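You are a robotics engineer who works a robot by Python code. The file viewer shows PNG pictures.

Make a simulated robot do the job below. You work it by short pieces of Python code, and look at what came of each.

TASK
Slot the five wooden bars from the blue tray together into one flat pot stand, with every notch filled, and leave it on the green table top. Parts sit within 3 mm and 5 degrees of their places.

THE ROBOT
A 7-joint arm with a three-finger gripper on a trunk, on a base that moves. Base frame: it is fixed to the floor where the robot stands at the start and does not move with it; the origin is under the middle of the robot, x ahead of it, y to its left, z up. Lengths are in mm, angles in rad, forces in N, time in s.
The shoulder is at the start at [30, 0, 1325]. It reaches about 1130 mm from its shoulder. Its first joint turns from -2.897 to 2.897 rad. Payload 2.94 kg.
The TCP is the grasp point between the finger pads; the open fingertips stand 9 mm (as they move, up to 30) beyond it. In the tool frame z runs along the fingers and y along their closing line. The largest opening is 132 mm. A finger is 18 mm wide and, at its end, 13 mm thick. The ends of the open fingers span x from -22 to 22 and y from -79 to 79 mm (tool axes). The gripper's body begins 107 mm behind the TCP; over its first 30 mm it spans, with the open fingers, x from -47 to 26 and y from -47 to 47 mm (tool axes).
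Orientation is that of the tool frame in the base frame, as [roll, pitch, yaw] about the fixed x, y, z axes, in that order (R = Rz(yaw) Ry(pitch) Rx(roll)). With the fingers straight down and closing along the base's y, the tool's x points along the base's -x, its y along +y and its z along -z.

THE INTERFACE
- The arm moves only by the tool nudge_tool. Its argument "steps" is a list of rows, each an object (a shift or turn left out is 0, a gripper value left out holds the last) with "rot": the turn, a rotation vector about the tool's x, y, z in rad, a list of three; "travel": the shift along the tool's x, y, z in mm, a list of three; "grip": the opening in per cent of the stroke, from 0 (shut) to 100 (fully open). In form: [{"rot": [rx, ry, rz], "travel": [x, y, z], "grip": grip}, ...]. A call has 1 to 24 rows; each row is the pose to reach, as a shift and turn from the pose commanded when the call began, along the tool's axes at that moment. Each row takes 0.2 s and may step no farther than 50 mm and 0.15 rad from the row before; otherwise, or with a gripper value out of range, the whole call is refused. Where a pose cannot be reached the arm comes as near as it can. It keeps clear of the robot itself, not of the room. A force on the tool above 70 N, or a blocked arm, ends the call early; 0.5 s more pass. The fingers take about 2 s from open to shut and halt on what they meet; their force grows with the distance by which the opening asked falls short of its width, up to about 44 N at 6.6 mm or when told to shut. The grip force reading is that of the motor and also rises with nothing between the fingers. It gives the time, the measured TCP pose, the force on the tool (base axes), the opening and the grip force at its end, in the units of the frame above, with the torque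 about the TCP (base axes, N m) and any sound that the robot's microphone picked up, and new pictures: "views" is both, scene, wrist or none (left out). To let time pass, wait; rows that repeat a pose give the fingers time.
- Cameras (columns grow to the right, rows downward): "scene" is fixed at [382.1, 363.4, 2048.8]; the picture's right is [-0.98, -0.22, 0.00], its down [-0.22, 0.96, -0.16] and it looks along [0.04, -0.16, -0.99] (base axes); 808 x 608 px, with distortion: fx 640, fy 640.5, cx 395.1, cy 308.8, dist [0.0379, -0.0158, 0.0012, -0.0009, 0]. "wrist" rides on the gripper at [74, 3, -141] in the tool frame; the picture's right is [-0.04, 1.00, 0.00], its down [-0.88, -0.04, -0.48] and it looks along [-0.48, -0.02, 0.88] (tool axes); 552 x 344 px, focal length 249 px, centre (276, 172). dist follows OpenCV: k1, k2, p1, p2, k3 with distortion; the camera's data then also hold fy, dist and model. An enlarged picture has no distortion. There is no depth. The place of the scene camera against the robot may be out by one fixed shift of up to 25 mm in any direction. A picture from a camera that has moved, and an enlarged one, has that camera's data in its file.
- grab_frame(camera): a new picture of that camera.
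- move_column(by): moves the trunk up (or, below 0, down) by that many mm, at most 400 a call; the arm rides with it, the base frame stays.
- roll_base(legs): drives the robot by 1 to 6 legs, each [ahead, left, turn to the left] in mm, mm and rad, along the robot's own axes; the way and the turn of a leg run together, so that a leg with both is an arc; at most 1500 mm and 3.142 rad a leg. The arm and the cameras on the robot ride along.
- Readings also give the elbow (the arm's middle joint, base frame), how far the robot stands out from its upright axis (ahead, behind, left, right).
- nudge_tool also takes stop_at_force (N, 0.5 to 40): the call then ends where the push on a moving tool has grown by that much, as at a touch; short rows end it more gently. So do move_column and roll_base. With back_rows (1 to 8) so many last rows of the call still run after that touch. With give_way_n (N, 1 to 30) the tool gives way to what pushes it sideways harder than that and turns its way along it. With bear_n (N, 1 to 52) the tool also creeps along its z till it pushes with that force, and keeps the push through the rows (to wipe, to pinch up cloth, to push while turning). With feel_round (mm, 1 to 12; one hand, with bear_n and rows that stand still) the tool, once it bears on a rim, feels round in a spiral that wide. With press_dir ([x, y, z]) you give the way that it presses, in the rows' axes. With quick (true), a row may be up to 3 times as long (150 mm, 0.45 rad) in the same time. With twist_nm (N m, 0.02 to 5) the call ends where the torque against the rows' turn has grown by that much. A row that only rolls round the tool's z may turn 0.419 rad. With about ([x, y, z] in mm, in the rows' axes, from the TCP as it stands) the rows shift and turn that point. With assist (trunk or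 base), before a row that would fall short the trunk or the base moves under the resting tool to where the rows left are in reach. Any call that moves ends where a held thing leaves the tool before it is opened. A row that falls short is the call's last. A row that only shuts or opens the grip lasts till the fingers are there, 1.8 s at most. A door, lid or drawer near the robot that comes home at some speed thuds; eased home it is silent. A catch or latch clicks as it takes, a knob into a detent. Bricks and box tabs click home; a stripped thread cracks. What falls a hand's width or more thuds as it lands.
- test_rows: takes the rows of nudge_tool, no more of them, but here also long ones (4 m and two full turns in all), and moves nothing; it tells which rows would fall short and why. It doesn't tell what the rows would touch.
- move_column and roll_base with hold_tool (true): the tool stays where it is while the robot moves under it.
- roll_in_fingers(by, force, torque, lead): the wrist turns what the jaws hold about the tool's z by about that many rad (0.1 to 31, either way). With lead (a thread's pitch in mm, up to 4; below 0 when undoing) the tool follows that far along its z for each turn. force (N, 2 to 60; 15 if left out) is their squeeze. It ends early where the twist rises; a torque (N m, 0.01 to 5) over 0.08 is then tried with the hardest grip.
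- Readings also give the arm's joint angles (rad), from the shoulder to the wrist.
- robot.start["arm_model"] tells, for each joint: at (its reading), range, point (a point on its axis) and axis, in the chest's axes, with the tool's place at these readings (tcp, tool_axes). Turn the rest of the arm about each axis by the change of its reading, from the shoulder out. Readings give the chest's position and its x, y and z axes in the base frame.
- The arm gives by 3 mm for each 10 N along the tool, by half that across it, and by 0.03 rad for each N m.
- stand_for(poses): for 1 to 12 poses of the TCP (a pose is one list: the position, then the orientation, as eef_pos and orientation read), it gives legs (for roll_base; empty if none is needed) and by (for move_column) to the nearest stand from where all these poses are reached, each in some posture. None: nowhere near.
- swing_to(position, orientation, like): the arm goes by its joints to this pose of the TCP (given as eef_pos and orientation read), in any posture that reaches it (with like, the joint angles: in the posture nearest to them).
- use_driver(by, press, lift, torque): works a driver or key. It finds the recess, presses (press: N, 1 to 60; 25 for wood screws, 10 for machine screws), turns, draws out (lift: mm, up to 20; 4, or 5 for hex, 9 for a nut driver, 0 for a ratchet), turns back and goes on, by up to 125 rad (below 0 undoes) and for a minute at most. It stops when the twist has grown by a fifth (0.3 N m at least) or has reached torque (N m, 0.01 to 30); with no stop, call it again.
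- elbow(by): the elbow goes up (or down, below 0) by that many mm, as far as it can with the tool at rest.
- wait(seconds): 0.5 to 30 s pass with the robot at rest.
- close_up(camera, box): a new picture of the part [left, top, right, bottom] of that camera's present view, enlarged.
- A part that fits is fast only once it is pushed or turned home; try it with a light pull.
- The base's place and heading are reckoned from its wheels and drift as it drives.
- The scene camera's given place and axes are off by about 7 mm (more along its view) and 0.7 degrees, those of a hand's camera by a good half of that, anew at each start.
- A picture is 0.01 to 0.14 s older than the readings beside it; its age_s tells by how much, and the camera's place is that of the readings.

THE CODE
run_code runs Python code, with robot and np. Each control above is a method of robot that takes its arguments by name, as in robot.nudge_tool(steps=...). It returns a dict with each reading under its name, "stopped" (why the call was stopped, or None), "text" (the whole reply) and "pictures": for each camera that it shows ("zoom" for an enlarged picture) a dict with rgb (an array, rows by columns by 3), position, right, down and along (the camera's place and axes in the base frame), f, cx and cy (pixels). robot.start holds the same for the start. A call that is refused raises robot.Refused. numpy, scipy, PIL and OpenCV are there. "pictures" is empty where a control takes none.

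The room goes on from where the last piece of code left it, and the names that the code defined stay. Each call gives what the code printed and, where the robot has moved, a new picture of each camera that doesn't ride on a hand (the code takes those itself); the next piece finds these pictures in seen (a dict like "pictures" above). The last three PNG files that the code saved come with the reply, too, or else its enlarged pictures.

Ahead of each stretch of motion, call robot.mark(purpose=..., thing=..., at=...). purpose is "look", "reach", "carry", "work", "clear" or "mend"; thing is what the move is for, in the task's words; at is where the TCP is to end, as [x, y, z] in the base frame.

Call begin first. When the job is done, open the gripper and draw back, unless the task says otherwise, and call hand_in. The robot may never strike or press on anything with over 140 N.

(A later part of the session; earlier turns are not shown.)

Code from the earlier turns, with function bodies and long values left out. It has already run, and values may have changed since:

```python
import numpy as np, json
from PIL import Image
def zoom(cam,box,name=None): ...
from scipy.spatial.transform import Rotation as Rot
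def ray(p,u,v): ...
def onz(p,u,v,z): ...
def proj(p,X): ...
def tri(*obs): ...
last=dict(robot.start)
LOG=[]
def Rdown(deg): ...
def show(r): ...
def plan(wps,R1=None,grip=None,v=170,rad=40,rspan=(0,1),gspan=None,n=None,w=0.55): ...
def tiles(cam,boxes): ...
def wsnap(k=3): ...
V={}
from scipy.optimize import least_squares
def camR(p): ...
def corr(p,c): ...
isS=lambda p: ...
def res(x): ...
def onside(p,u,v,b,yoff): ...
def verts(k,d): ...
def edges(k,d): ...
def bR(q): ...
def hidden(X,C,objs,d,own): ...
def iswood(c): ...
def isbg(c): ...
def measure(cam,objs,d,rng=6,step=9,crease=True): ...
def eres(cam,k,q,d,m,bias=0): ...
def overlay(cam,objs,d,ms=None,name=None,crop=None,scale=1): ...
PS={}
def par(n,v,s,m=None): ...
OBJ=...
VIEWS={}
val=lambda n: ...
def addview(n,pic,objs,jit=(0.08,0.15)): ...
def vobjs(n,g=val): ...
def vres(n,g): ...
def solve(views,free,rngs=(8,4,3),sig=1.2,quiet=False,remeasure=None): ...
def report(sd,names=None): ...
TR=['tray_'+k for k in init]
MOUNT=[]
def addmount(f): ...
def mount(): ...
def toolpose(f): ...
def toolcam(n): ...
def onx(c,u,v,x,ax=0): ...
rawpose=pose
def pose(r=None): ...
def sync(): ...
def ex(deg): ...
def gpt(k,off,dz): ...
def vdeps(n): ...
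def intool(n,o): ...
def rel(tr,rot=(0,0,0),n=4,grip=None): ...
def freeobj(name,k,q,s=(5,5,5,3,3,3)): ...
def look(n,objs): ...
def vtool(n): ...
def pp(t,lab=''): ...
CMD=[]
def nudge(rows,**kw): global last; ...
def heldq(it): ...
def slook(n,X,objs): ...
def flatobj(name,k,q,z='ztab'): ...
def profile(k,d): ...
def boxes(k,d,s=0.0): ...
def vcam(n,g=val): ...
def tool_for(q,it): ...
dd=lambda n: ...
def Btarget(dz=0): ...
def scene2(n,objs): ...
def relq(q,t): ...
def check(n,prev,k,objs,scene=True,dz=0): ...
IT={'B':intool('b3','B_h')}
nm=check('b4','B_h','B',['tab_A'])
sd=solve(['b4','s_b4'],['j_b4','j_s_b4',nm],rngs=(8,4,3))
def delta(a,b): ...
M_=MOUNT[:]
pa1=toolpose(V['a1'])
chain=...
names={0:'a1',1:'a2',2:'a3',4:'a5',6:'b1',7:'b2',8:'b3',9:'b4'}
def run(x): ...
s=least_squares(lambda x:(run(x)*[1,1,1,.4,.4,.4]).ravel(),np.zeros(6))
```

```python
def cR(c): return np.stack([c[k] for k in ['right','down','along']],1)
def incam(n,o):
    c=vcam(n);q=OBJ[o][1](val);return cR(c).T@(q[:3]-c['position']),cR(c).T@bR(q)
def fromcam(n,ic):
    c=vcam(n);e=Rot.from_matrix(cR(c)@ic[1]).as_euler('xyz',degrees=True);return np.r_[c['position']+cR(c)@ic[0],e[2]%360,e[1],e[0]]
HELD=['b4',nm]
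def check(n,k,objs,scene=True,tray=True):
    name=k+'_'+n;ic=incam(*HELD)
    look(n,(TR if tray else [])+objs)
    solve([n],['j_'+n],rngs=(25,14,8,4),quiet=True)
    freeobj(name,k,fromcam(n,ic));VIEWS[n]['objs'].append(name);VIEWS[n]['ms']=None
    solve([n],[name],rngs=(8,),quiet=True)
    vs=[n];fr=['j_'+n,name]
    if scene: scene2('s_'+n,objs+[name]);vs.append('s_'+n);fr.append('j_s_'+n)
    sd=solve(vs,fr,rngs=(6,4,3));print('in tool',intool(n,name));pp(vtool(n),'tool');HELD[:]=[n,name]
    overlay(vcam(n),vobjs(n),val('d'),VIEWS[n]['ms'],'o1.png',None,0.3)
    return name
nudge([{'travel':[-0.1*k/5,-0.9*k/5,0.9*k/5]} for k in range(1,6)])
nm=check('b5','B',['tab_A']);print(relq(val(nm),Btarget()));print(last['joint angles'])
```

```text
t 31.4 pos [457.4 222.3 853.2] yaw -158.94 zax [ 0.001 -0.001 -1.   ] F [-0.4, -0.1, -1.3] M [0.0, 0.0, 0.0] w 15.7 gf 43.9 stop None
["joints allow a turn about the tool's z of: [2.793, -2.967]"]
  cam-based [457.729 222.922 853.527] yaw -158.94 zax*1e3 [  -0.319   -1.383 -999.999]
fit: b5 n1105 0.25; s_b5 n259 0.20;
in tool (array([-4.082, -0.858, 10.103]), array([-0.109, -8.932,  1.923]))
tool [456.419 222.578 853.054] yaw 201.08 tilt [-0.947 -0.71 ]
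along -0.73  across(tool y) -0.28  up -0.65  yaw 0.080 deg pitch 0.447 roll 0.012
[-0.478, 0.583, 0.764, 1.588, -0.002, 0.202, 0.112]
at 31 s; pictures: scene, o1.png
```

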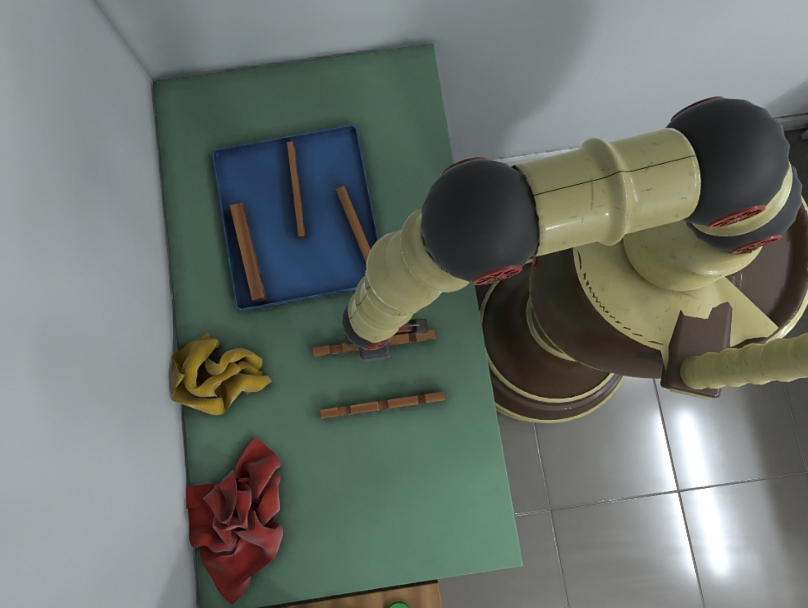

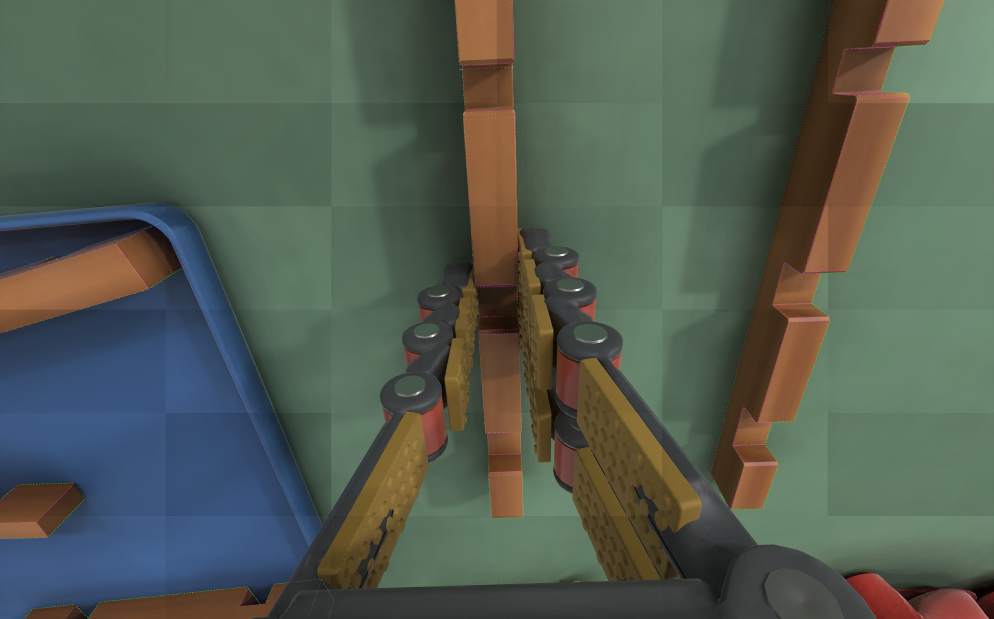

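```python
IC=incam('b3','B_h')
PS[nm][0][:]=fromcam('b5',IC)
sd=solve(['b5','s_b5'],['j_b5','j_s_b5',nm],rngs=(4,3,3));print(intool('b5',nm));print(relq(val(nm),Btarget()))
def check(n,k,objs,scene=True,tray=True,rngs=(5,4,3)):
    name=k+'_'+n;ic=incam(*HELD)
    look(n,(TR if tray else [])+objs)
    solve([n],['j_'+n],rngs=(25,14,8,5,4),quiet=True)
    freeobj(name,k,fromcam(n,ic));VIEWS[n]['objs'].append(name);VIEWS[n]['ms']=None
    vs=[n];fr=['j_'+n,name]
    if scene: scene2('s_'+n,objs+[name]);vs.append('s_'+n);fr.append('j_s_'+n)
    sd=solve(vs,fr,rngs=rngs);print('in tool',intool(n,name));pp(vtool(n),'tool');HELD[:]=[n,name]
    overlay(vcam(n),vobjs(n),val('d'),VIEWS[n]['ms'],'o1.png',None,0.3)
    return name
overlay(vcam('s_b5'),vobjs('s_b5'),val('d'),VIEWS['s_b5']['ms'],'o2.png')
```

```text
fit: b5 n1152 0.24; s_b5 n261 0.21;
(array([-3.153, -0.539,  8.352]), array([7.738, 0.288, 4.776]))
along 0.19  across(tool y) 0.03  up 1.10  yaw -0.082 deg pitch -0.081 roll 0.462
at 31 s; pictures: o2.png
```

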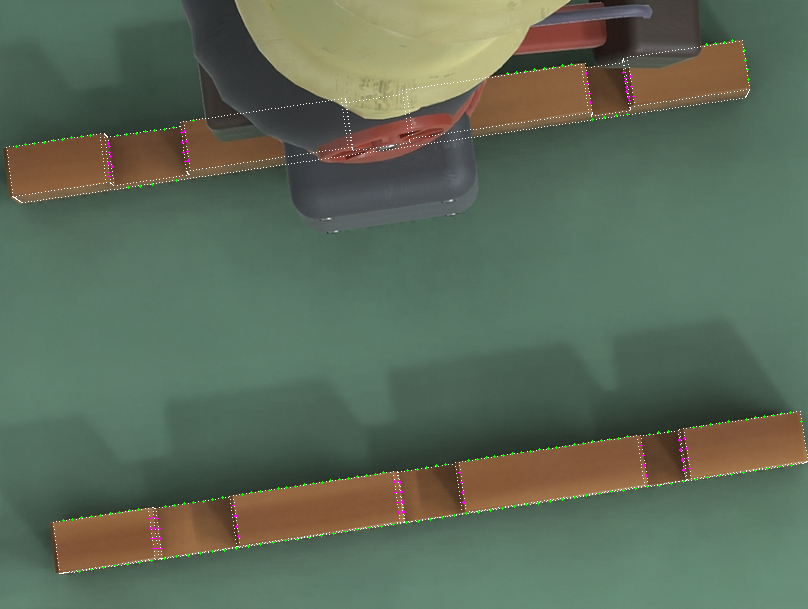

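```python
nudge([{'travel':[0,0,z]} for z in (0.7,1.3,1.7)])
nm=check('b6','B',['tab_A']);print(relq(val(nm),Btarget()));print(last['joint angles'])
```

```text
t 32.4 pos [456.9 222.6 852. ] yaw -158.94 zax [ 0.002 -0.001 -1.   ] F [1.1, -0.6, 1.8] M [0.02, -0.11, -0.03] w 15.7 gf 44.0 stop None
["joints allow a turn about the tool's z of: [2.793, -2.967]"]
  cam-based [455.757 223.498 853.017] yaw -158.94 zax*1e3 [   0.689   -1.009 -999.999]
fit: b6 n1166 0.23; s_b6 n260 0.19;
in tool (array([-3.092, -0.443,  8.269]), array([8.053, 0.244, 4.887]))
tool [455.903 223.255 851.824] yaw 201.05 tilt [ 0.49  -0.839]
along 0.49  across(tool y) 0.94  up -0.04  yaw -0.121 deg pitch -0.004 roll 0.516
[-0.482, 0.585, 0.764, 1.587, -0.007, 0.199, 0.12]
at 32 s; pictures: scene, o1.png
```

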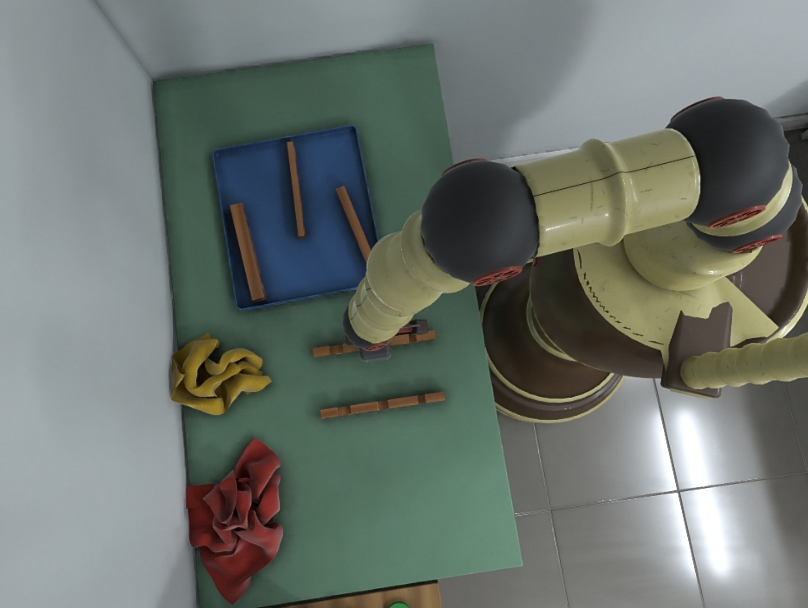

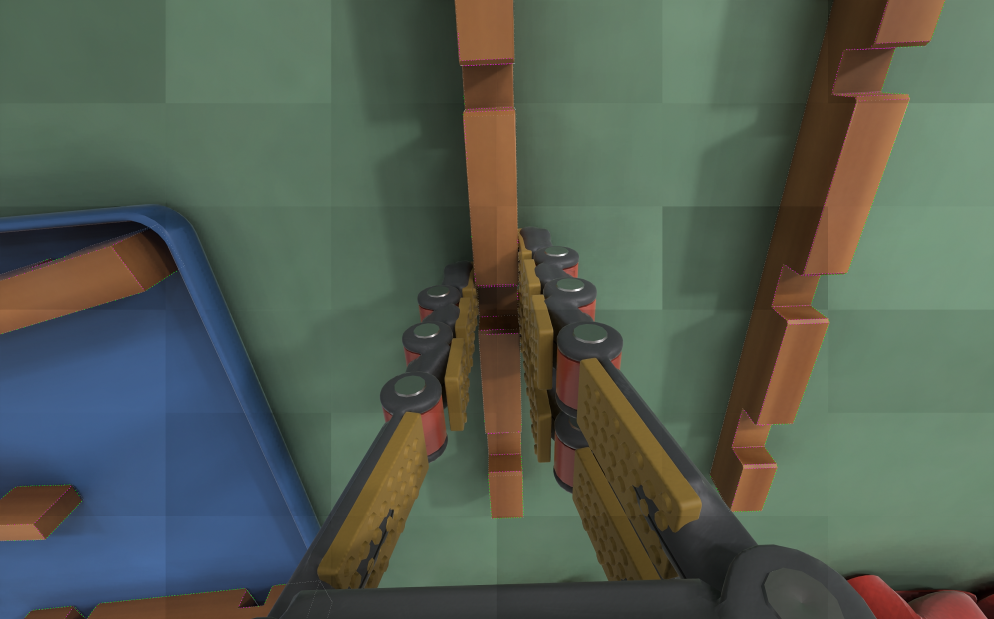

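```python
t=[-0.3,-0.4,0]
nudge([{'travel':t},{'travel':t},{'travel':t,'grip':18}])
flatobj('tab_B','B',val(nm)[[0,1,3]])
look('b7',TR+['tab_A']);solve(['b7'],['j_b7'],rngs=(25,14,8,5,4),quiet=True)
VIEWS['b7']['objs'].append('tab_B');scene2('s_b7',['tab_A','tab_B'])
sd=solve(['b7','s_b7'],['j_b7','j_s_b7','tab_B'],rngs=(10,6,4,3))
print(relq(OBJ['tab_B'][1](val),Btarget()));pp(vtool('b7'))
overlay(vcam('b7'),vobjs('b7'),val('d'),VIEWS['b7']['ms'],'o1.png',None,0.3)
```

```text
t 33.6 pos [457.1 222.7 848.9] yaw -158.94 zax [ 0.002 -0.001 -1.   ] F [-0.1, -0.1, 0.6] M [-0.02, 0.02, 0.01] w 24.0 gf 0.0 stop None
['mean force: [-0.57, -0.15, 1.88]', "joints allow a turn about the tool's z of: [2.793, -2.967]"]
  cam-based [456.367 222.336 849.964] yaw -158.96 zax*1e3 [   0.377   -2.757 -999.996]
fit: b7 n1158 0.23; s_b7 n261 0.20;
along 0.37  across(tool y) 0.65  up 0.00  yaw 0.073 deg pitch 0.000 roll 0.000
 [456.166 223.032 849.923] yaw 201.04 tilt [-0.501 -1.074]
at 34 s; pictures: scene, o1.png
```

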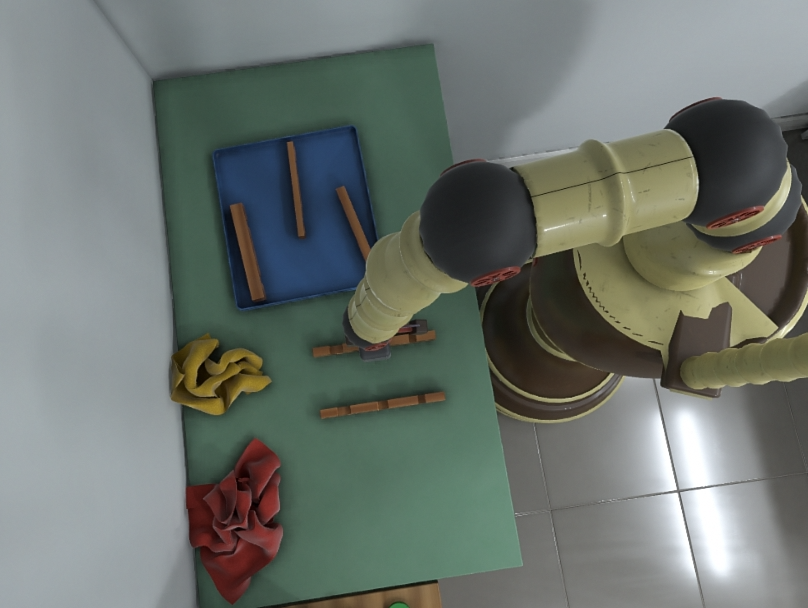

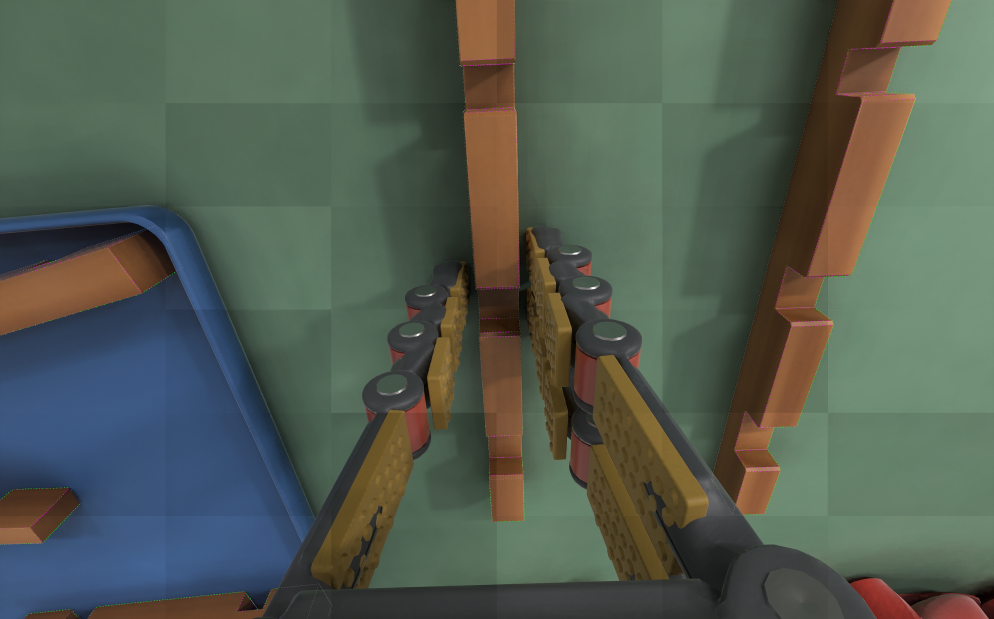

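```python
names.update({10:'b5',12:'b7'})
s=least_squares(lambda x:(run(x)*[1,1,1,.4,.4,.4])[4:].ravel(),np.zeros(6));print(run(s.x)[6:])
p,R=rawpose(robot.start);p=p+s.x[:3];R=Rot.from_rotvec(s.x[3:6]*1e-3).as_matrix()@R
for c in chain+CMD: p=p+R@np.array(c.get('travel',[0,0,0]),float);R=R@Rot.from_rotvec(c.get('rot',[0,0,0])).as_matrix()
CP=[p,R];pp(CP,'cmd')
def pose(r=None): return rawpose(r) if r is not None else (CP[0].copy(),CP[1].copy())
def nudge(rows,**kw):
    global last
    r=robot.nudge_tool(steps=rows,**kw); last=r; LOG.append(r); c=rows[-1];CMD.append(c); show(r)
    if r['stopped'] or 'bear_n' in kw:
        d=CP[1]@np.array(c.get('travel',[0,0,0]),float) if 'bear_n' not in kw else CP[1][:,2]
        d=d/np.linalg.norm(d);CP[0]=CP[0]+d*((np.array(r['eef_pos'])-CP[0])@d)
    else:
        CP[0]=CP[0]+CP[1]@np.array(c.get('travel',[0,0,0]),float);CP[1]=CP[1]@Rot.from_rotvec(c.get('rot',[0,0,0])).as_matrix()
    pp(CP,'  cmd');return r
def blend(n,a=0.3):
    p,R=vtool(n);e=Rot.from_matrix(R@CP[1].T).as_rotvec();print('err in tool axes',CP[1].T@(p-CP[0]),CP[1].T@e*1e3)
    CP[0]=CP[0]+a*(p-CP[0]);CP[1]=Rot.from_rotvec(a*e).as_matrix()@CP[1]
ITN=(np.array([0,-0.7,10.]),np.array([0,0,3.]))
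t,Rt=tool_for(OBJ['tray_mid'][1](val),ITN);t=t+0.5*Rt[:,1]
p,R=pose()
robot.mark(purpose='reach',thing='middle-width cross bar in the blue tray',at=t.tolist())
rows=plan([[p[0],p[1],930],[t[0],t[1],930],t],Rt,grip=24,gspan=0.12,rad=34,rspan=(0.11,0.89),w=0.66)
nudge(rows)
look('m1',TR+['tab_A','tab_B']);solve(['m1'],['j_m1'],rngs=(25,14,8,5,4));blend('m1');print(intool('m1','tray_mid'))
scene2('s_m1',['tab_A','tab_B'])
sd=solve(['s_m1'],['j_s_m1','tab_B'],rngs=(6,4,3));print(relq(OBJ['tab_B'][1](val),Btarget()))
overlay(vcam('m1'),vobjs('m1'),val('d'),VIEWS['m1']['ms'],'o1.png',None,0.3)
```

```text
[[-0.549  0.834  0.82   1.86   0.63   0.499]
 [-0.369  0.524  0.183  1.311  2.015 -1.235]
 [ 0.891 -1.116 -0.688 -1.671  1.483 -1.374]
 [ 0.077  0.66  -0.237 -1.949  1.363 -1.5  ]
 [ 0.288 -0.362  0.029 -1.552  1.759 -1.326]
 [ 0.614 -0.295  0.844 -2.087 -0.555 -1.708]
 [-0.544  0.402 -1.233 -2.035  1.452 -2.024]]
cmd [456.71  222.631 851.157] yaw 201.16 tilt [0.951 0.962]
t 38.0 pos [541.5  14.4 855.9] yaw 124.96 zax [ 0.001 -0.    -1.   ] F [0.0, 0.5, -0.1] M [0.0, 0.02, -0.01] w 32.0 gf 0.0 stop None
["joints allow a turn about the tool's z of: [1.92, -3.84]"]
  cmd [540.902  14.435 857.418] yaw 124.95 tilt [-0. -0.]
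fit: m1 n425 0.34;
err in tool axes [0.238 0.382 1.631] [ 0.172 -0.507 -1.083]
(array([-0.232, -1.581,  8.37 ]), array([-0.171,  0.507,  4.083]))
fit: s_m1 n326 0.15;
along 0.35  across(tool y) 0.82  up 0.00  yaw -0.010 deg pitch 0.000 roll 0.000
at 38 s; pictures: scene, o1.png
```

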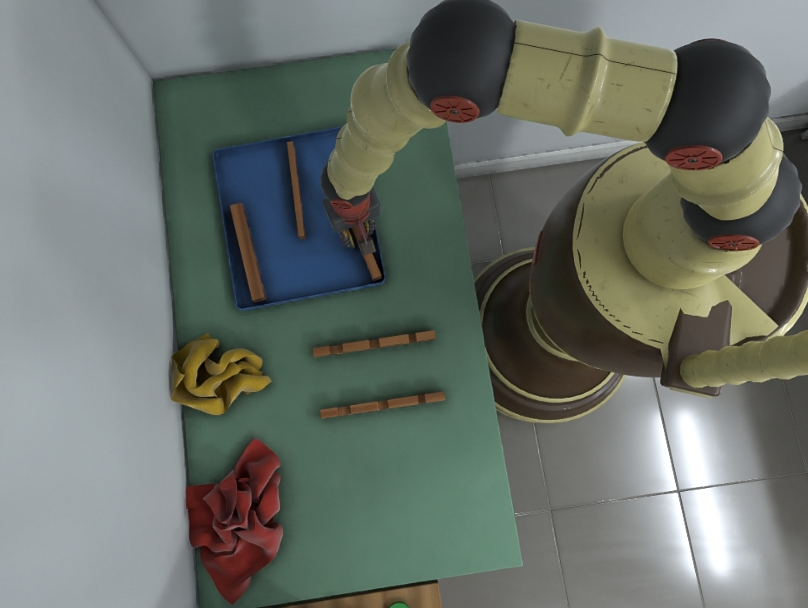

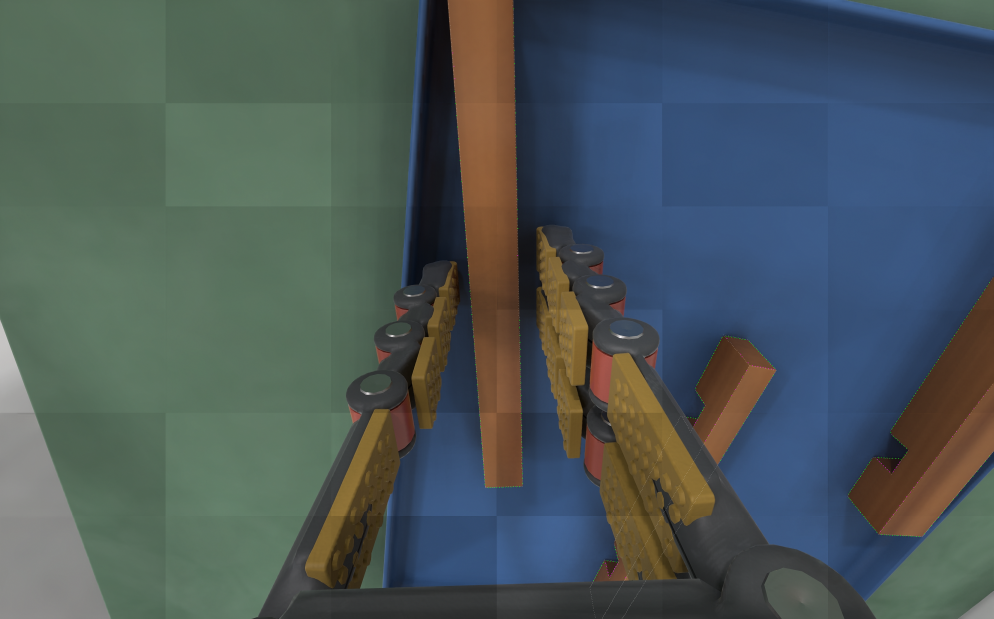

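```python
t=[0,0,-1.0]
nudge([{'travel':t,'grip':20},{'travel':t,'grip':0},{'travel':t}])
def gripcheck(n,k):
    name=k+'_g';q=val('tray_'+k).copy();flatobj(name,k,q,'ztray');TR.remove('tray_'+k)
    look(n,TR+[name]+STAT);slook('s_'+n,np.r_[q[:2],845],TR+[name])
    solve([n],['j_'+n,name],rngs=(20,10),quiet=True)
    sd=solve([n,'s_'+n],['j_'+n,'j_s_'+n,name],rngs=(10,6,4,3));report(sd,[name]);print(intool(n,name));blend(n);HELD[:]=[n,name]
    overlay(vcam(n),vobjs(n),val('d'),VIEWS[n]['ms'],'o1.png',None,0.3)
STAT=[]
gripcheck('m2','mid')
for n in ['b4','s_b4','b5','s_b5','b6','s_b6']:
    VIEWS.pop(n);PS.pop('j_'+n)
for n in ['B_b4','B_b5','B_b6']: PS.pop(n)
sd=solve(list(VIEWS),list(PS),rngs=(4,));report(sd,['d','ff','cw','cs','tab_A','tab_B','ztab','ztray']);print(intool('m2','mid_g'));print(relq(OBJ['tab_B'][1](val),Btarget()))
```

```text
t 39.5 pos [541.2  14.2 857.3] yaw 125.08 zax [-0.002 -0.003 -1.   ] F [0.5, -0.6, 0.4] M [-0.01, 0.01, -0.01] w 18.2 gf 43.5 stop None
['mean force: [-0.37, -0.54, 0.71]', "joints allow a turn about the tool's z of: [1.92, -3.84]"]
  cmd [540.955  14.559 857.928] yaw 124.97 tilt [ 0.045 -0.154]
fit: m2 n416 0.31; s_m2 n127 0.09;
mid_g [540.878  14.344 124.689] +- [0.06  0.123 0.026]
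(array([ 0.107, -0.692,  9.697]), array([-3.751,  1.134,  6.178]))
err in tool axes [-0.227  0.542  0.816] [ 3.702 -0.972 -1.228]
fit: Z1 n452 0.09; Z2 n433 0.11; Z3 n535 0.09; a1 n1064 0.11; start n163 0.17; a2 n1340 0.14; a3 n1445 0.16; a5 n294 0.15; s_a5 n447 0.12; b1 n961 0.18; s_b1 n200 0.16; b2 n1008 0.20; b3 n1300 0.22; s_b3 n275 0.18; b7 n1170 0.24; s_b7 n273 0.18; m1 n425 0.31; s_m1 n337 0.20; m2 n418 0.29; s_m2 n128 0.12;
Ll 238.51(1.06) Wl 15.89(0.03) H 23.58(0.05) n1 74.48(0.49) n2 -0.47(0.47) n3 -75.50(0.49) w1 12.52(0.03) w2 18.59(0.04) w3 24.63(0.06) dl 12.08(0.03) cl 1.23(0.01) Lc 199.45(0.87) Wt 11.86(0.03) Wm 17.83(0.03) Ww 23.83(0.04) m1 59.89(0.42) m2 -59.93(0.41) wn 16.78(0.06) dc 12.05(0.04) cc 1.04(0.06) e0_A -0.04(0.68) e1_A 0.10(0.68) e0_B 0.12(0.68) e1_B 0.10(0.68) e0_thin -0.02(0.57) e1_thin -0.16(0.57) e0_mid 0.00(0.57) e1_mid 0.40(0.57) e0_wide -0.04(0.57) e1_wide -0.15(0.58)
ff [-4.998  0.255  3.075  0.913  0.   ] +- [3.825 1.405 0.625 1.729 2.   ]
cw [-1.912 -2.516 -1.02   1.627  5.952  3.141] +- [0.438 0.853 1.432 1.017 1.039 1.683]
cs [ -4.112 -15.931 -19.898   4.155  -0.475   1.465] +- [1.469 1.19  5.258 0.863 1.092 1.839]
tab_A [417.114 334.873 200.903] +- [0.786 0.643 0.107]
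tab_B [459.205 223.538 200.955] +- [0.648 0.514 0.108]
ztab [843.699] +- [1.596]
ztray [847.507] +- [1.597]
(array([ 0.374, -0.656,  9.557]), array([-3.909,  1.432,  5.44 ]))
along 0.40  across(tool y) 0.79  up 0.00  yaw 0.053 deg pitch 0.000 roll 0.000
at 40 s; pictures: scene, o1.png
```

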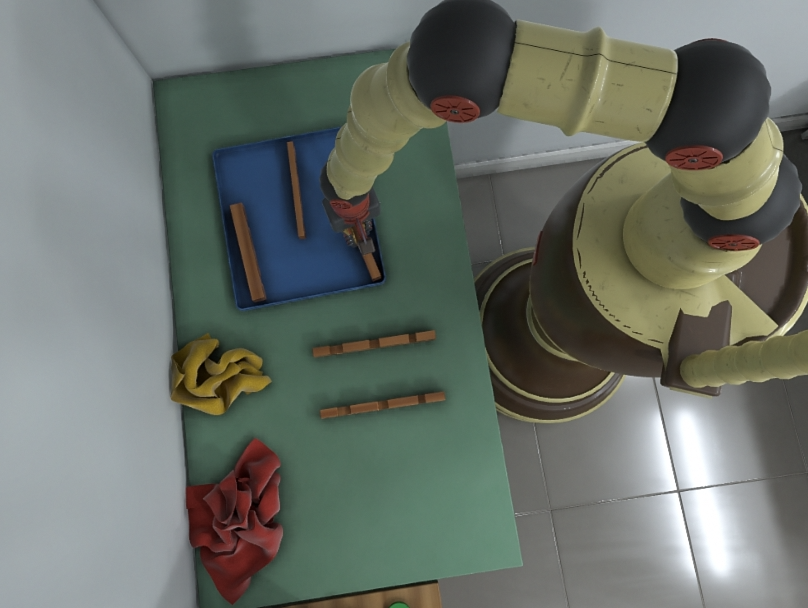

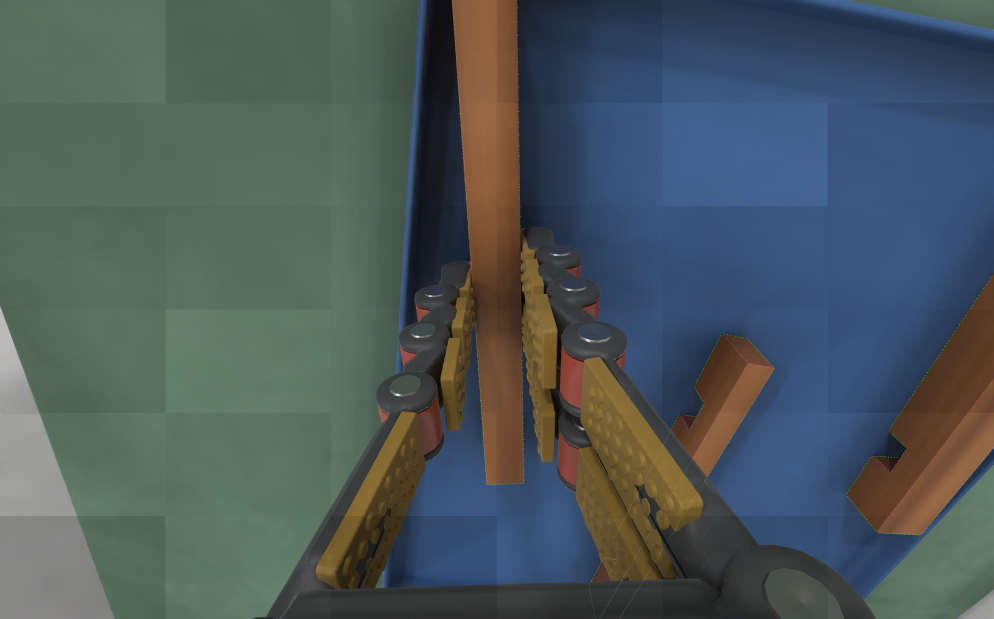

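```python
def Xtarget(k,dz=0):
    n=dd({'thin':'n1','mid':'n2','wide':'n3'}[k]);a,b=val(AB[0]),val(AB[1])
    pa=np.r_[a[:2],0]+n*ex(a[2]);pb=np.r_[b[:2],0]+n*ex(b[2]);d=pa-pb;th=np.degrees(np.arctan2(d[1],d[0]))
    c=(pa+pb)/2-ex(th)*(dd('m1')+dd('m2'))/2
    return np.r_[c[:2],val('ztab')[0]+dz,th,0,0]
AB=['tab_A','tab_B'];STAT=list(AB)
it=intool('m2','mid_g');it=(it[0],it[1]*[0.3,1,1])
t,Rt=tool_for(Xtarget('mid',28),it);pp((t,Rt));print(Xtarget('mid'))
p,R=pose()
robot.mark(purpose='carry',thing='middle-width cross bar',at=(t-[0,0,28]).tolist())
nudge(plan([[p[0],p[1],925],[t[0],t[1],925],t],Rt,rad=28,rspan=(0.15,0.85),v=150))
nm=check('m3','mid',STAT);blend('m3');print(relq(val(nm),Xtarget('mid')));print('rigid',relq(fromcam('m3',incam('m2','mid_g')),Xtarget('mid')))
overlay(vcam('s_m3'),vobjs('s_m3'),val('d'),VIEWS['s_m3']['ms'],'o2.png')
```

```text
[439.343 279.293 881.256] yaw 111.02 tilt [-0.586 -1.756]
[438.591 279.39  843.699 110.709   0.      0.   ]
t 43.7 pos [438.8 279.3 880.4] yaw 111.33 zax [-0.004  0.005 -1.   ] F [0.3, -0.4, 0.8] M [-0.03, -0.02, 0.02] w 18.2 gf 43.4 stop None
["joints allow a turn about the tool's z of: [1.222, -4.712]"]
  cmd [439.343 279.293 881.256] yaw 111.02 tilt [-0.586 -1.756]
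fit: m3 n796 0.34; s_m3 n198 0.15;
in tool (array([ 0.486, -0.683,  9.338]), array([-5.513,  2.977,  4.869]))
tool [439.695 279.617 880.995] yaw 111.23 tilt [-5.249 -0.173]
err in tool axes [0.177 0.445 0.26 ] [ 3.779  3.157 -3.602]
along 0.32  across(tool y) 0.38  up 27.96  yaw 0.238 deg pitch -0.270 roll -0.031
rigid along 0.21  across(tool y) 0.41  up 27.74  yaw 0.206 deg pitch -0.181 roll 0.061
at 44 s; pictures: scene, o1.png, o2.png
```

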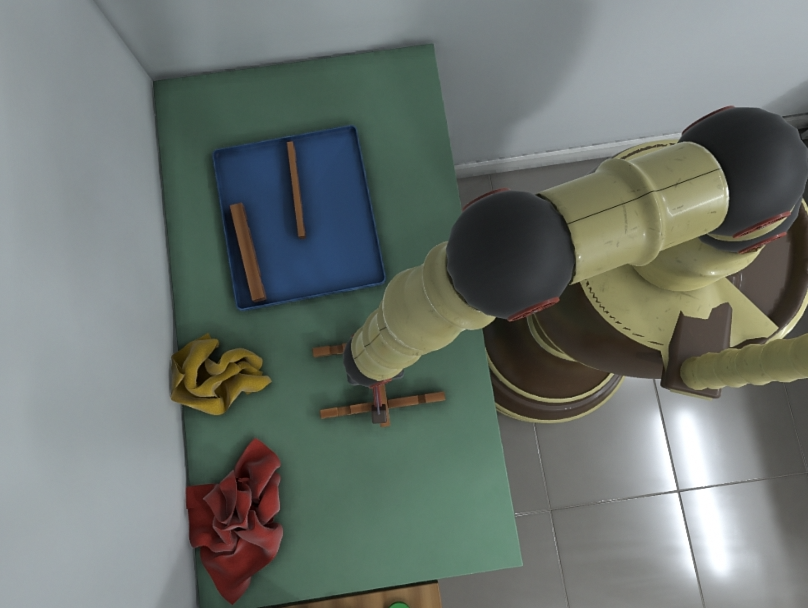

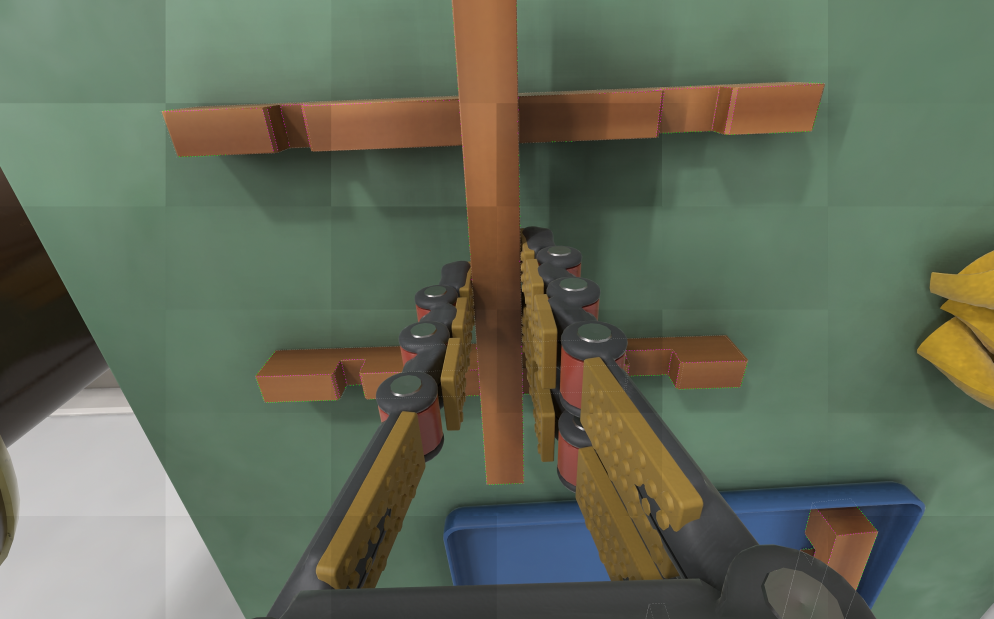

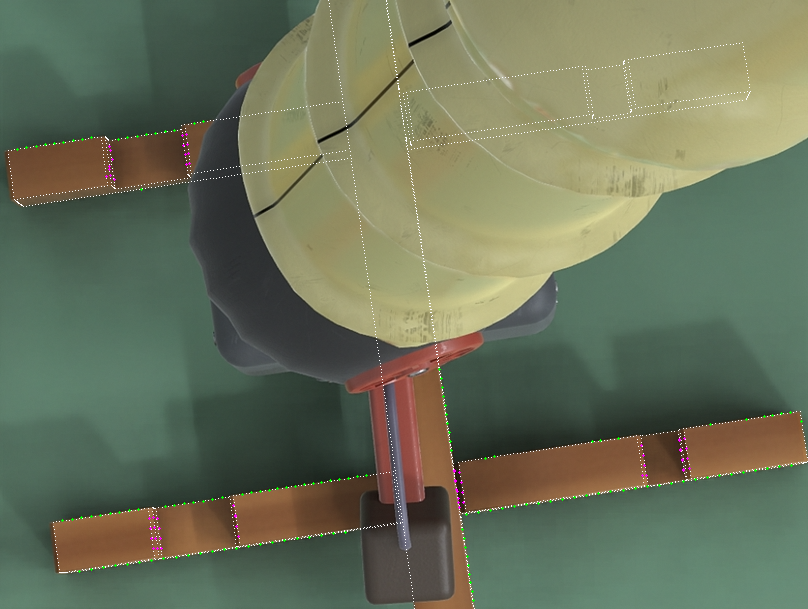

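```python
def down(zs,dx=0,dy=0,rz=0,zc=3.0):
    R=CP[1];dn=R.T@np.array([0,0,-1.]);rows=[]
    for z in zs:
        s=min(1,abs(z)/zc);rows.append({'travel':(dn*z+s*np.array([dx,dy,0])).tolist(),'rot':[0,0,rz*s]})
    return rows
robot.mark(purpose='work',thing='middle-width cross bar into the middle notches',at=(CP[0]-[0,0,28]).tolist())
nudge(down([1.5,3,4.5,6,8,11,14,16,18,21,24,26,27.5,28.5,29.5],-0.15,-0.15),stop_at_force=6)
nm=check('m4','mid',STAT);print(relq(val(nm),Xtarget('mid')));print('rigid',relq(fromcam('m4',incam('m2','mid_g')),Xtarget('mid')))
overlay(vcam('s_m4'),vobjs('s_m4'),val('d'),VIEWS['s_m4']['ms'],'o2.png')
```

```text
t 47.1 pos [439.3 279.  852.7] yaw 111.27 zax [-0.001 -0.002 -1.   ] F [-0.7, 1.1, 1.8] M [-0.13, -0.02, -0.01] w 18.2 gf 44.1 stop None
["joints allow a turn about the tool's z of: [1.222, -4.712]"]
  cmd [439.363 279.196 851.678] yaw 111.08 tilt [-1.984 -1.279]
fit: m4 n736 0.48; s_m4 n203 0.65;
in tool (array([ 0.872, -0.527,  9.298]), array([-15.209,   0.195,   6.279]))
tool [439.021 278.737 853.875] yaw 111.09 tilt [1.543 3.435]
along 0.13  across(tool y) -0.34  up 0.88  yaw 0.016 deg pitch -0.167 roll -1.024
rigid along -0.37  across(tool y) -0.46  up 0.62  yaw 0.064 deg pitch -0.235 roll -0.376
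at 47 s; pictures: scene, o1.png, o2.png
```

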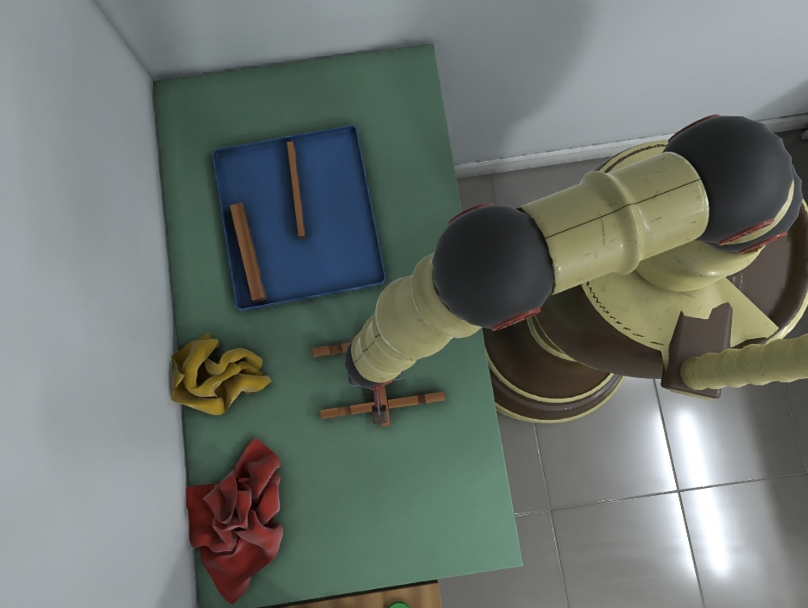

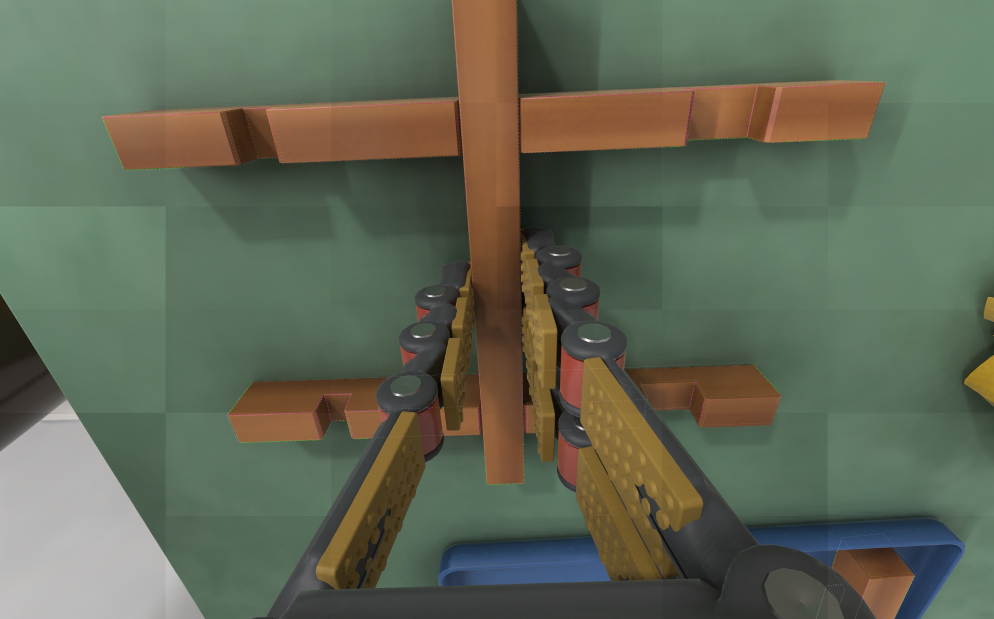

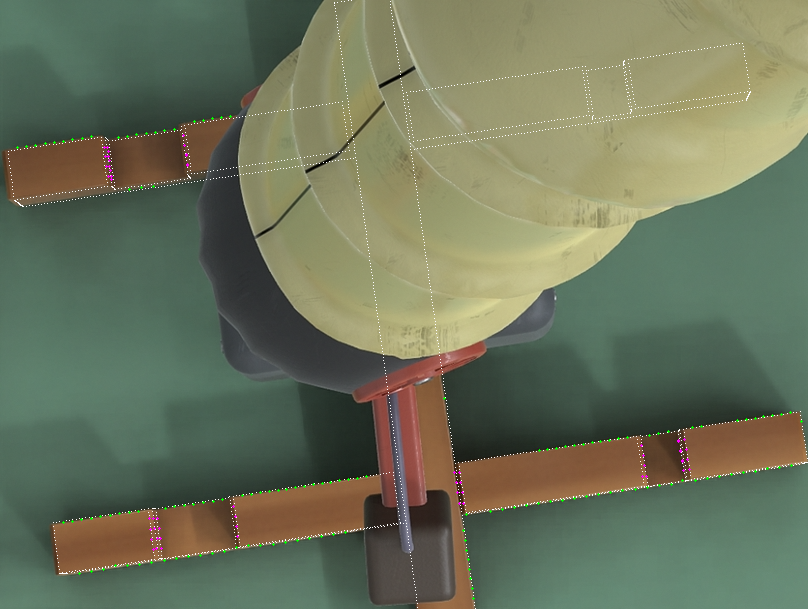

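```python
nudge(down([1,2,3,4,5]),stop_at_force=10)
def refit(n,k,others=()):
    # long bars may have shifted: give them new poses
    for i,kk in enumerate('AB'):
        nn=kk+'_'+n;flatobj(nn,kk,val(AB[i]).copy());STAT[STAT.index(AB[i])]=nn;AB[i]=nn
    for i in range(2,len(STAT)):
        kk=OBJ[STAT[i]][0];nn=kk+'_'+n;flatobj(nn,kk,val(STAT[i]).copy());STAT[i]=nn
    ic=incam(*HELD);look(n,TR+STAT);scene2('s_'+n,STAT)
    solve([n],['j_'+n],rngs=(25,14,8),quiet=True)
    sd=solve([n,'s_'+n],['j_'+n,'j_s_'+n]+STAT,rngs=(8,6,5,4,3));report(sd,STAT)
    pp(vtool(n),'tool');print('B vs A',relq(OBJ[AB[1]][1](val),Btarget()))
    overlay(vcam(n),vobjs(n),val('d'),VIEWS[n]['ms'],'o1.png',None,0.3)
def Btarget(dz=0):
    a=val(AB[0]);return np.r_[np.r_[a[:2],val('ztab')[0]+dz]+(dd('m1')-dd('m2'))*ex(a[2]+90),a[2],0,0]
refit('m5','mid');print('rigid',relq(fromcam('m5',incam('m2','mid_g')),Xtarget('mid')))
im=V['m5']['rgb'];Image.fromarray(np.vstack([im[250:600,1350:1950],im[1250:1650,1350:1950]])).save('c1.png')
```

```text
t 48.6 pos [439.7 278.5 852.7] yaw 111.27 zax [-0.003 -0.003 -1.   ] F [0.0, 0.6, -1.0] M [-0.02, -0.04, 0.01] w 18.2 gf 44.2 stop stopped in row 4: the force on the tool changed by as much as was asked; the commanded pose now lies on the row's line, as far along as the tool got
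["joints allow a turn about the tool's z of: [1.222, -4.712]", "stopped in row 4: the force on the tool changed by as much as was asked; the commanded pose now lies on the row's line, as far along as the tool got"]
  cmd [439.363 279.196 852.7  ] yaw 111.08 tilt [-1.984 -1.279]
fit: m5 n921 0.39; s_m5 n187 0.22;
A_m5 [418.021 334.843 201.065] +- [0.104 0.075 0.018]
B_m5 [460.596 222.718 201.069] +- [0.089 0.075 0.025]
tool [440.207 278.832 853.844] yaw 111.18 tilt [-5.76  -2.777]
B vs A along 0.57  across(tool y) -0.12  up 0.00  yaw 0.004 deg pitch 0.000 roll 0.000
rigid along 0.07  across(tool y) -0.33  up 0.59  yaw 0.072 deg pitch -0.052 roll 0.141
at 49 s; pictures: scene, o1.png, c1.png
```

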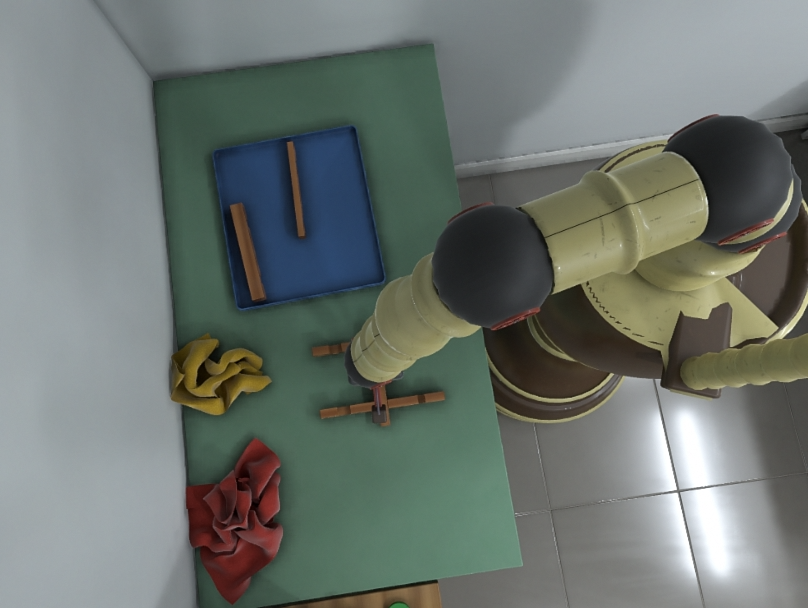

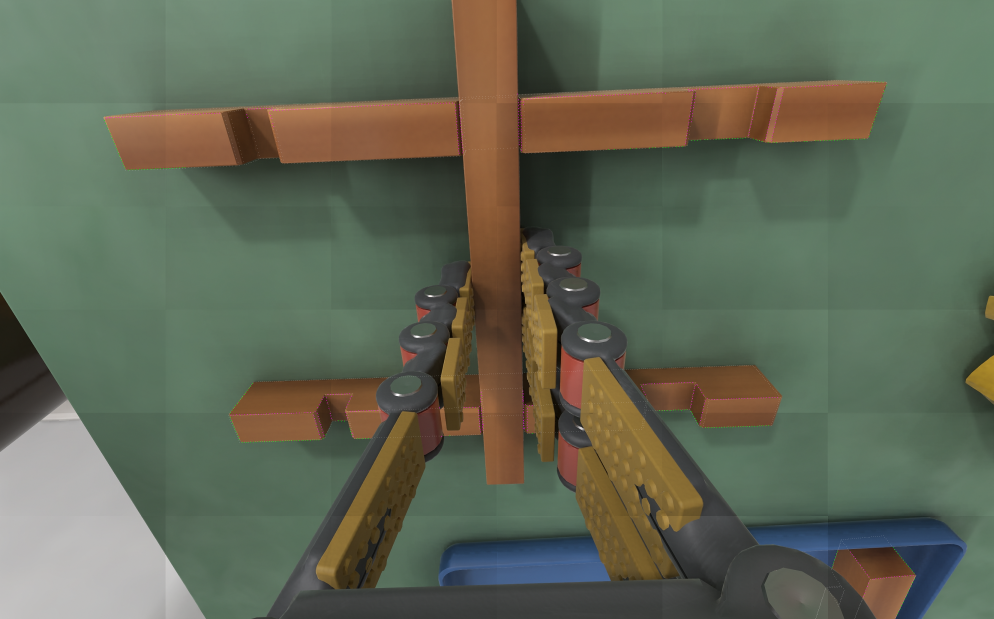

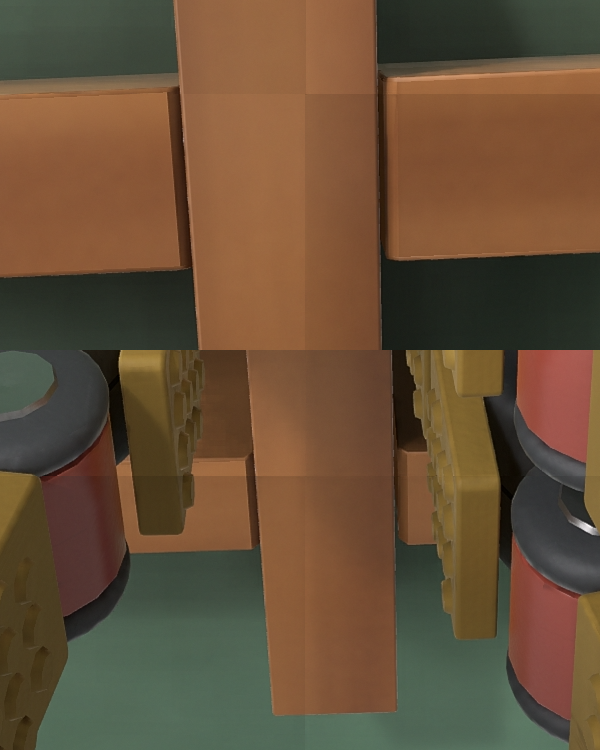

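```python
q=OBJ['tray_wide'][1](val)
for z in (835,845): print([bR(q).T@(onz(vcam('Z2'),u,v,z)-q[:3]) for u,v in [(77,200),(98,350),(119,500)]])
qm=fromcam('m5',incam('m2','mid_g'));flatobj('tab_mid','mid',qm[[0,1,3]]);STAT.append('tab_mid')
robot.mark(purpose='clear',thing='middle-width cross bar',at=CP[0].tolist())
nudge([{'grip':25}])
ITN=(np.array([0,-0.7,10.5]),np.array([0,0,4.]))
t,Rt=tool_for(q,ITN);t=t-0.3*Rt[:,1]
p,R=pose()
robot.mark(purpose='reach',thing='wide cross bar in the blue tray',at=t.tolist())
nudge(plan([[p[0],p[1],925],[t[0],t[1],925],t],Rt,rad=32,rspan=(0.11,0.89),v=190))
look('w1',TR+STAT);solve(['w1'],['j_w1'],rngs=(25,14,8,5,4));blend('w1');print(intool('w1','tray_wide'))
def restat(n):
    for i in range(len(STAT)):
        kk=OBJ[STAT[i]][0];nn=kk+'_'+n;flatobj(nn,kk,val(STAT[i]).copy());STAT[i]=nn
    AB[:]=STAT[:2]
    a=val(AB[0]);c=np.r_[a[:2],844]
    slook('s_'+n,c+25*ex(a[2]+90),STAT);slook('s2_'+n,c+95*ex(a[2]+90),STAT)
    sd=solve(['s_'+n,'s2_'+n],['j_s2_'+n]+STAT,rngs=(8,6,4,3));report(sd,STAT)
    print('B vs A',relq(OBJ[AB[1]][1](val),Btarget()))
    for o in STAT[2:]: print(o,relq(OBJ[o][1](val),Xtarget(OBJ[o][0])))
    overlay(vcam('s2_'+n),vobjs('s2_'+n),val('d'),VIEWS['s2_'+n]['ms'],'o2.png')
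overlay(vcam('w1'),vobjs('w1'),val('d'),VIEWS['w1']['ms'],'o1.png',None,0.3)
restat('w1')
```

```text
[array([-39.403, -32.919, -12.507]), array([ 12.408, -37.44 , -12.507]), array([ 63.529, -41.902, -12.507])]
[array([-35.934, -31.044,  -2.507]), array([ 15.458, -35.529,  -2.507]), array([ 66.165, -39.954,  -2.507])]
t 49.4 pos [438.7 278.5 853.7] yaw 111.33 zax [ 0.004 -0.003 -1.   ] F [0.8, -0.2, 0.6] M [0.0, 0.01, -0.03] w 33.1 gf 0.2 stop None
['mean force: [0.04, 0.09, 0.1]', "joints allow a turn about the tool's z of: [1.222, -4.712]"]
  cmd [439.363 279.196 852.7  ] yaw 111.08 tilt [-1.984 -1.279]
t 53.7 pos [745.7  99.7 861.5] yaw 117.86 zax [ 0.005  0.003 -1.   ] F [-1.0, -0.6, 0.2] M [-0.02, 0.01, -0.01] w 33.1 gf 0.1 stop None
["joints allow a turn about the tool's z of: [1.745, -4.189]"]
  cmd [746.141  99.913 858.007] yaw 117.91 tilt [-0. -0.]
fit: w1 n372 0.38;
err in tool axes [-1.007 -0.198 -2.12 ] [-0.966 -2.163 -0.145]
(array([ 1.034, -0.214, 12.617]), array([0.97 , 2.161, 4.145]))
fit: s_w1 n306 0.11; s2_w1 n290 0.10;
A_w1 [416.964 334.858 201.031] +- [0.086 0.045 0.025]
B_w1 [459.963 222.919 201.055] +- [0.093 0.06  0.033]
mid_w1 [438.615 279.081 111.021] +- [0.059 0.124 0.039]
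B vs A along 0.04  across(tool y) -0.10  up 0.00  yaw 0.023 deg pitch 0.000 roll 0.000
mid_w1 along 0.11  across(tool y) -0.26  up 0.00  yaw 0.008 deg pitch 0.000 roll 0.000
at 54 s; pictures: scene, o1.png, o2.png
```

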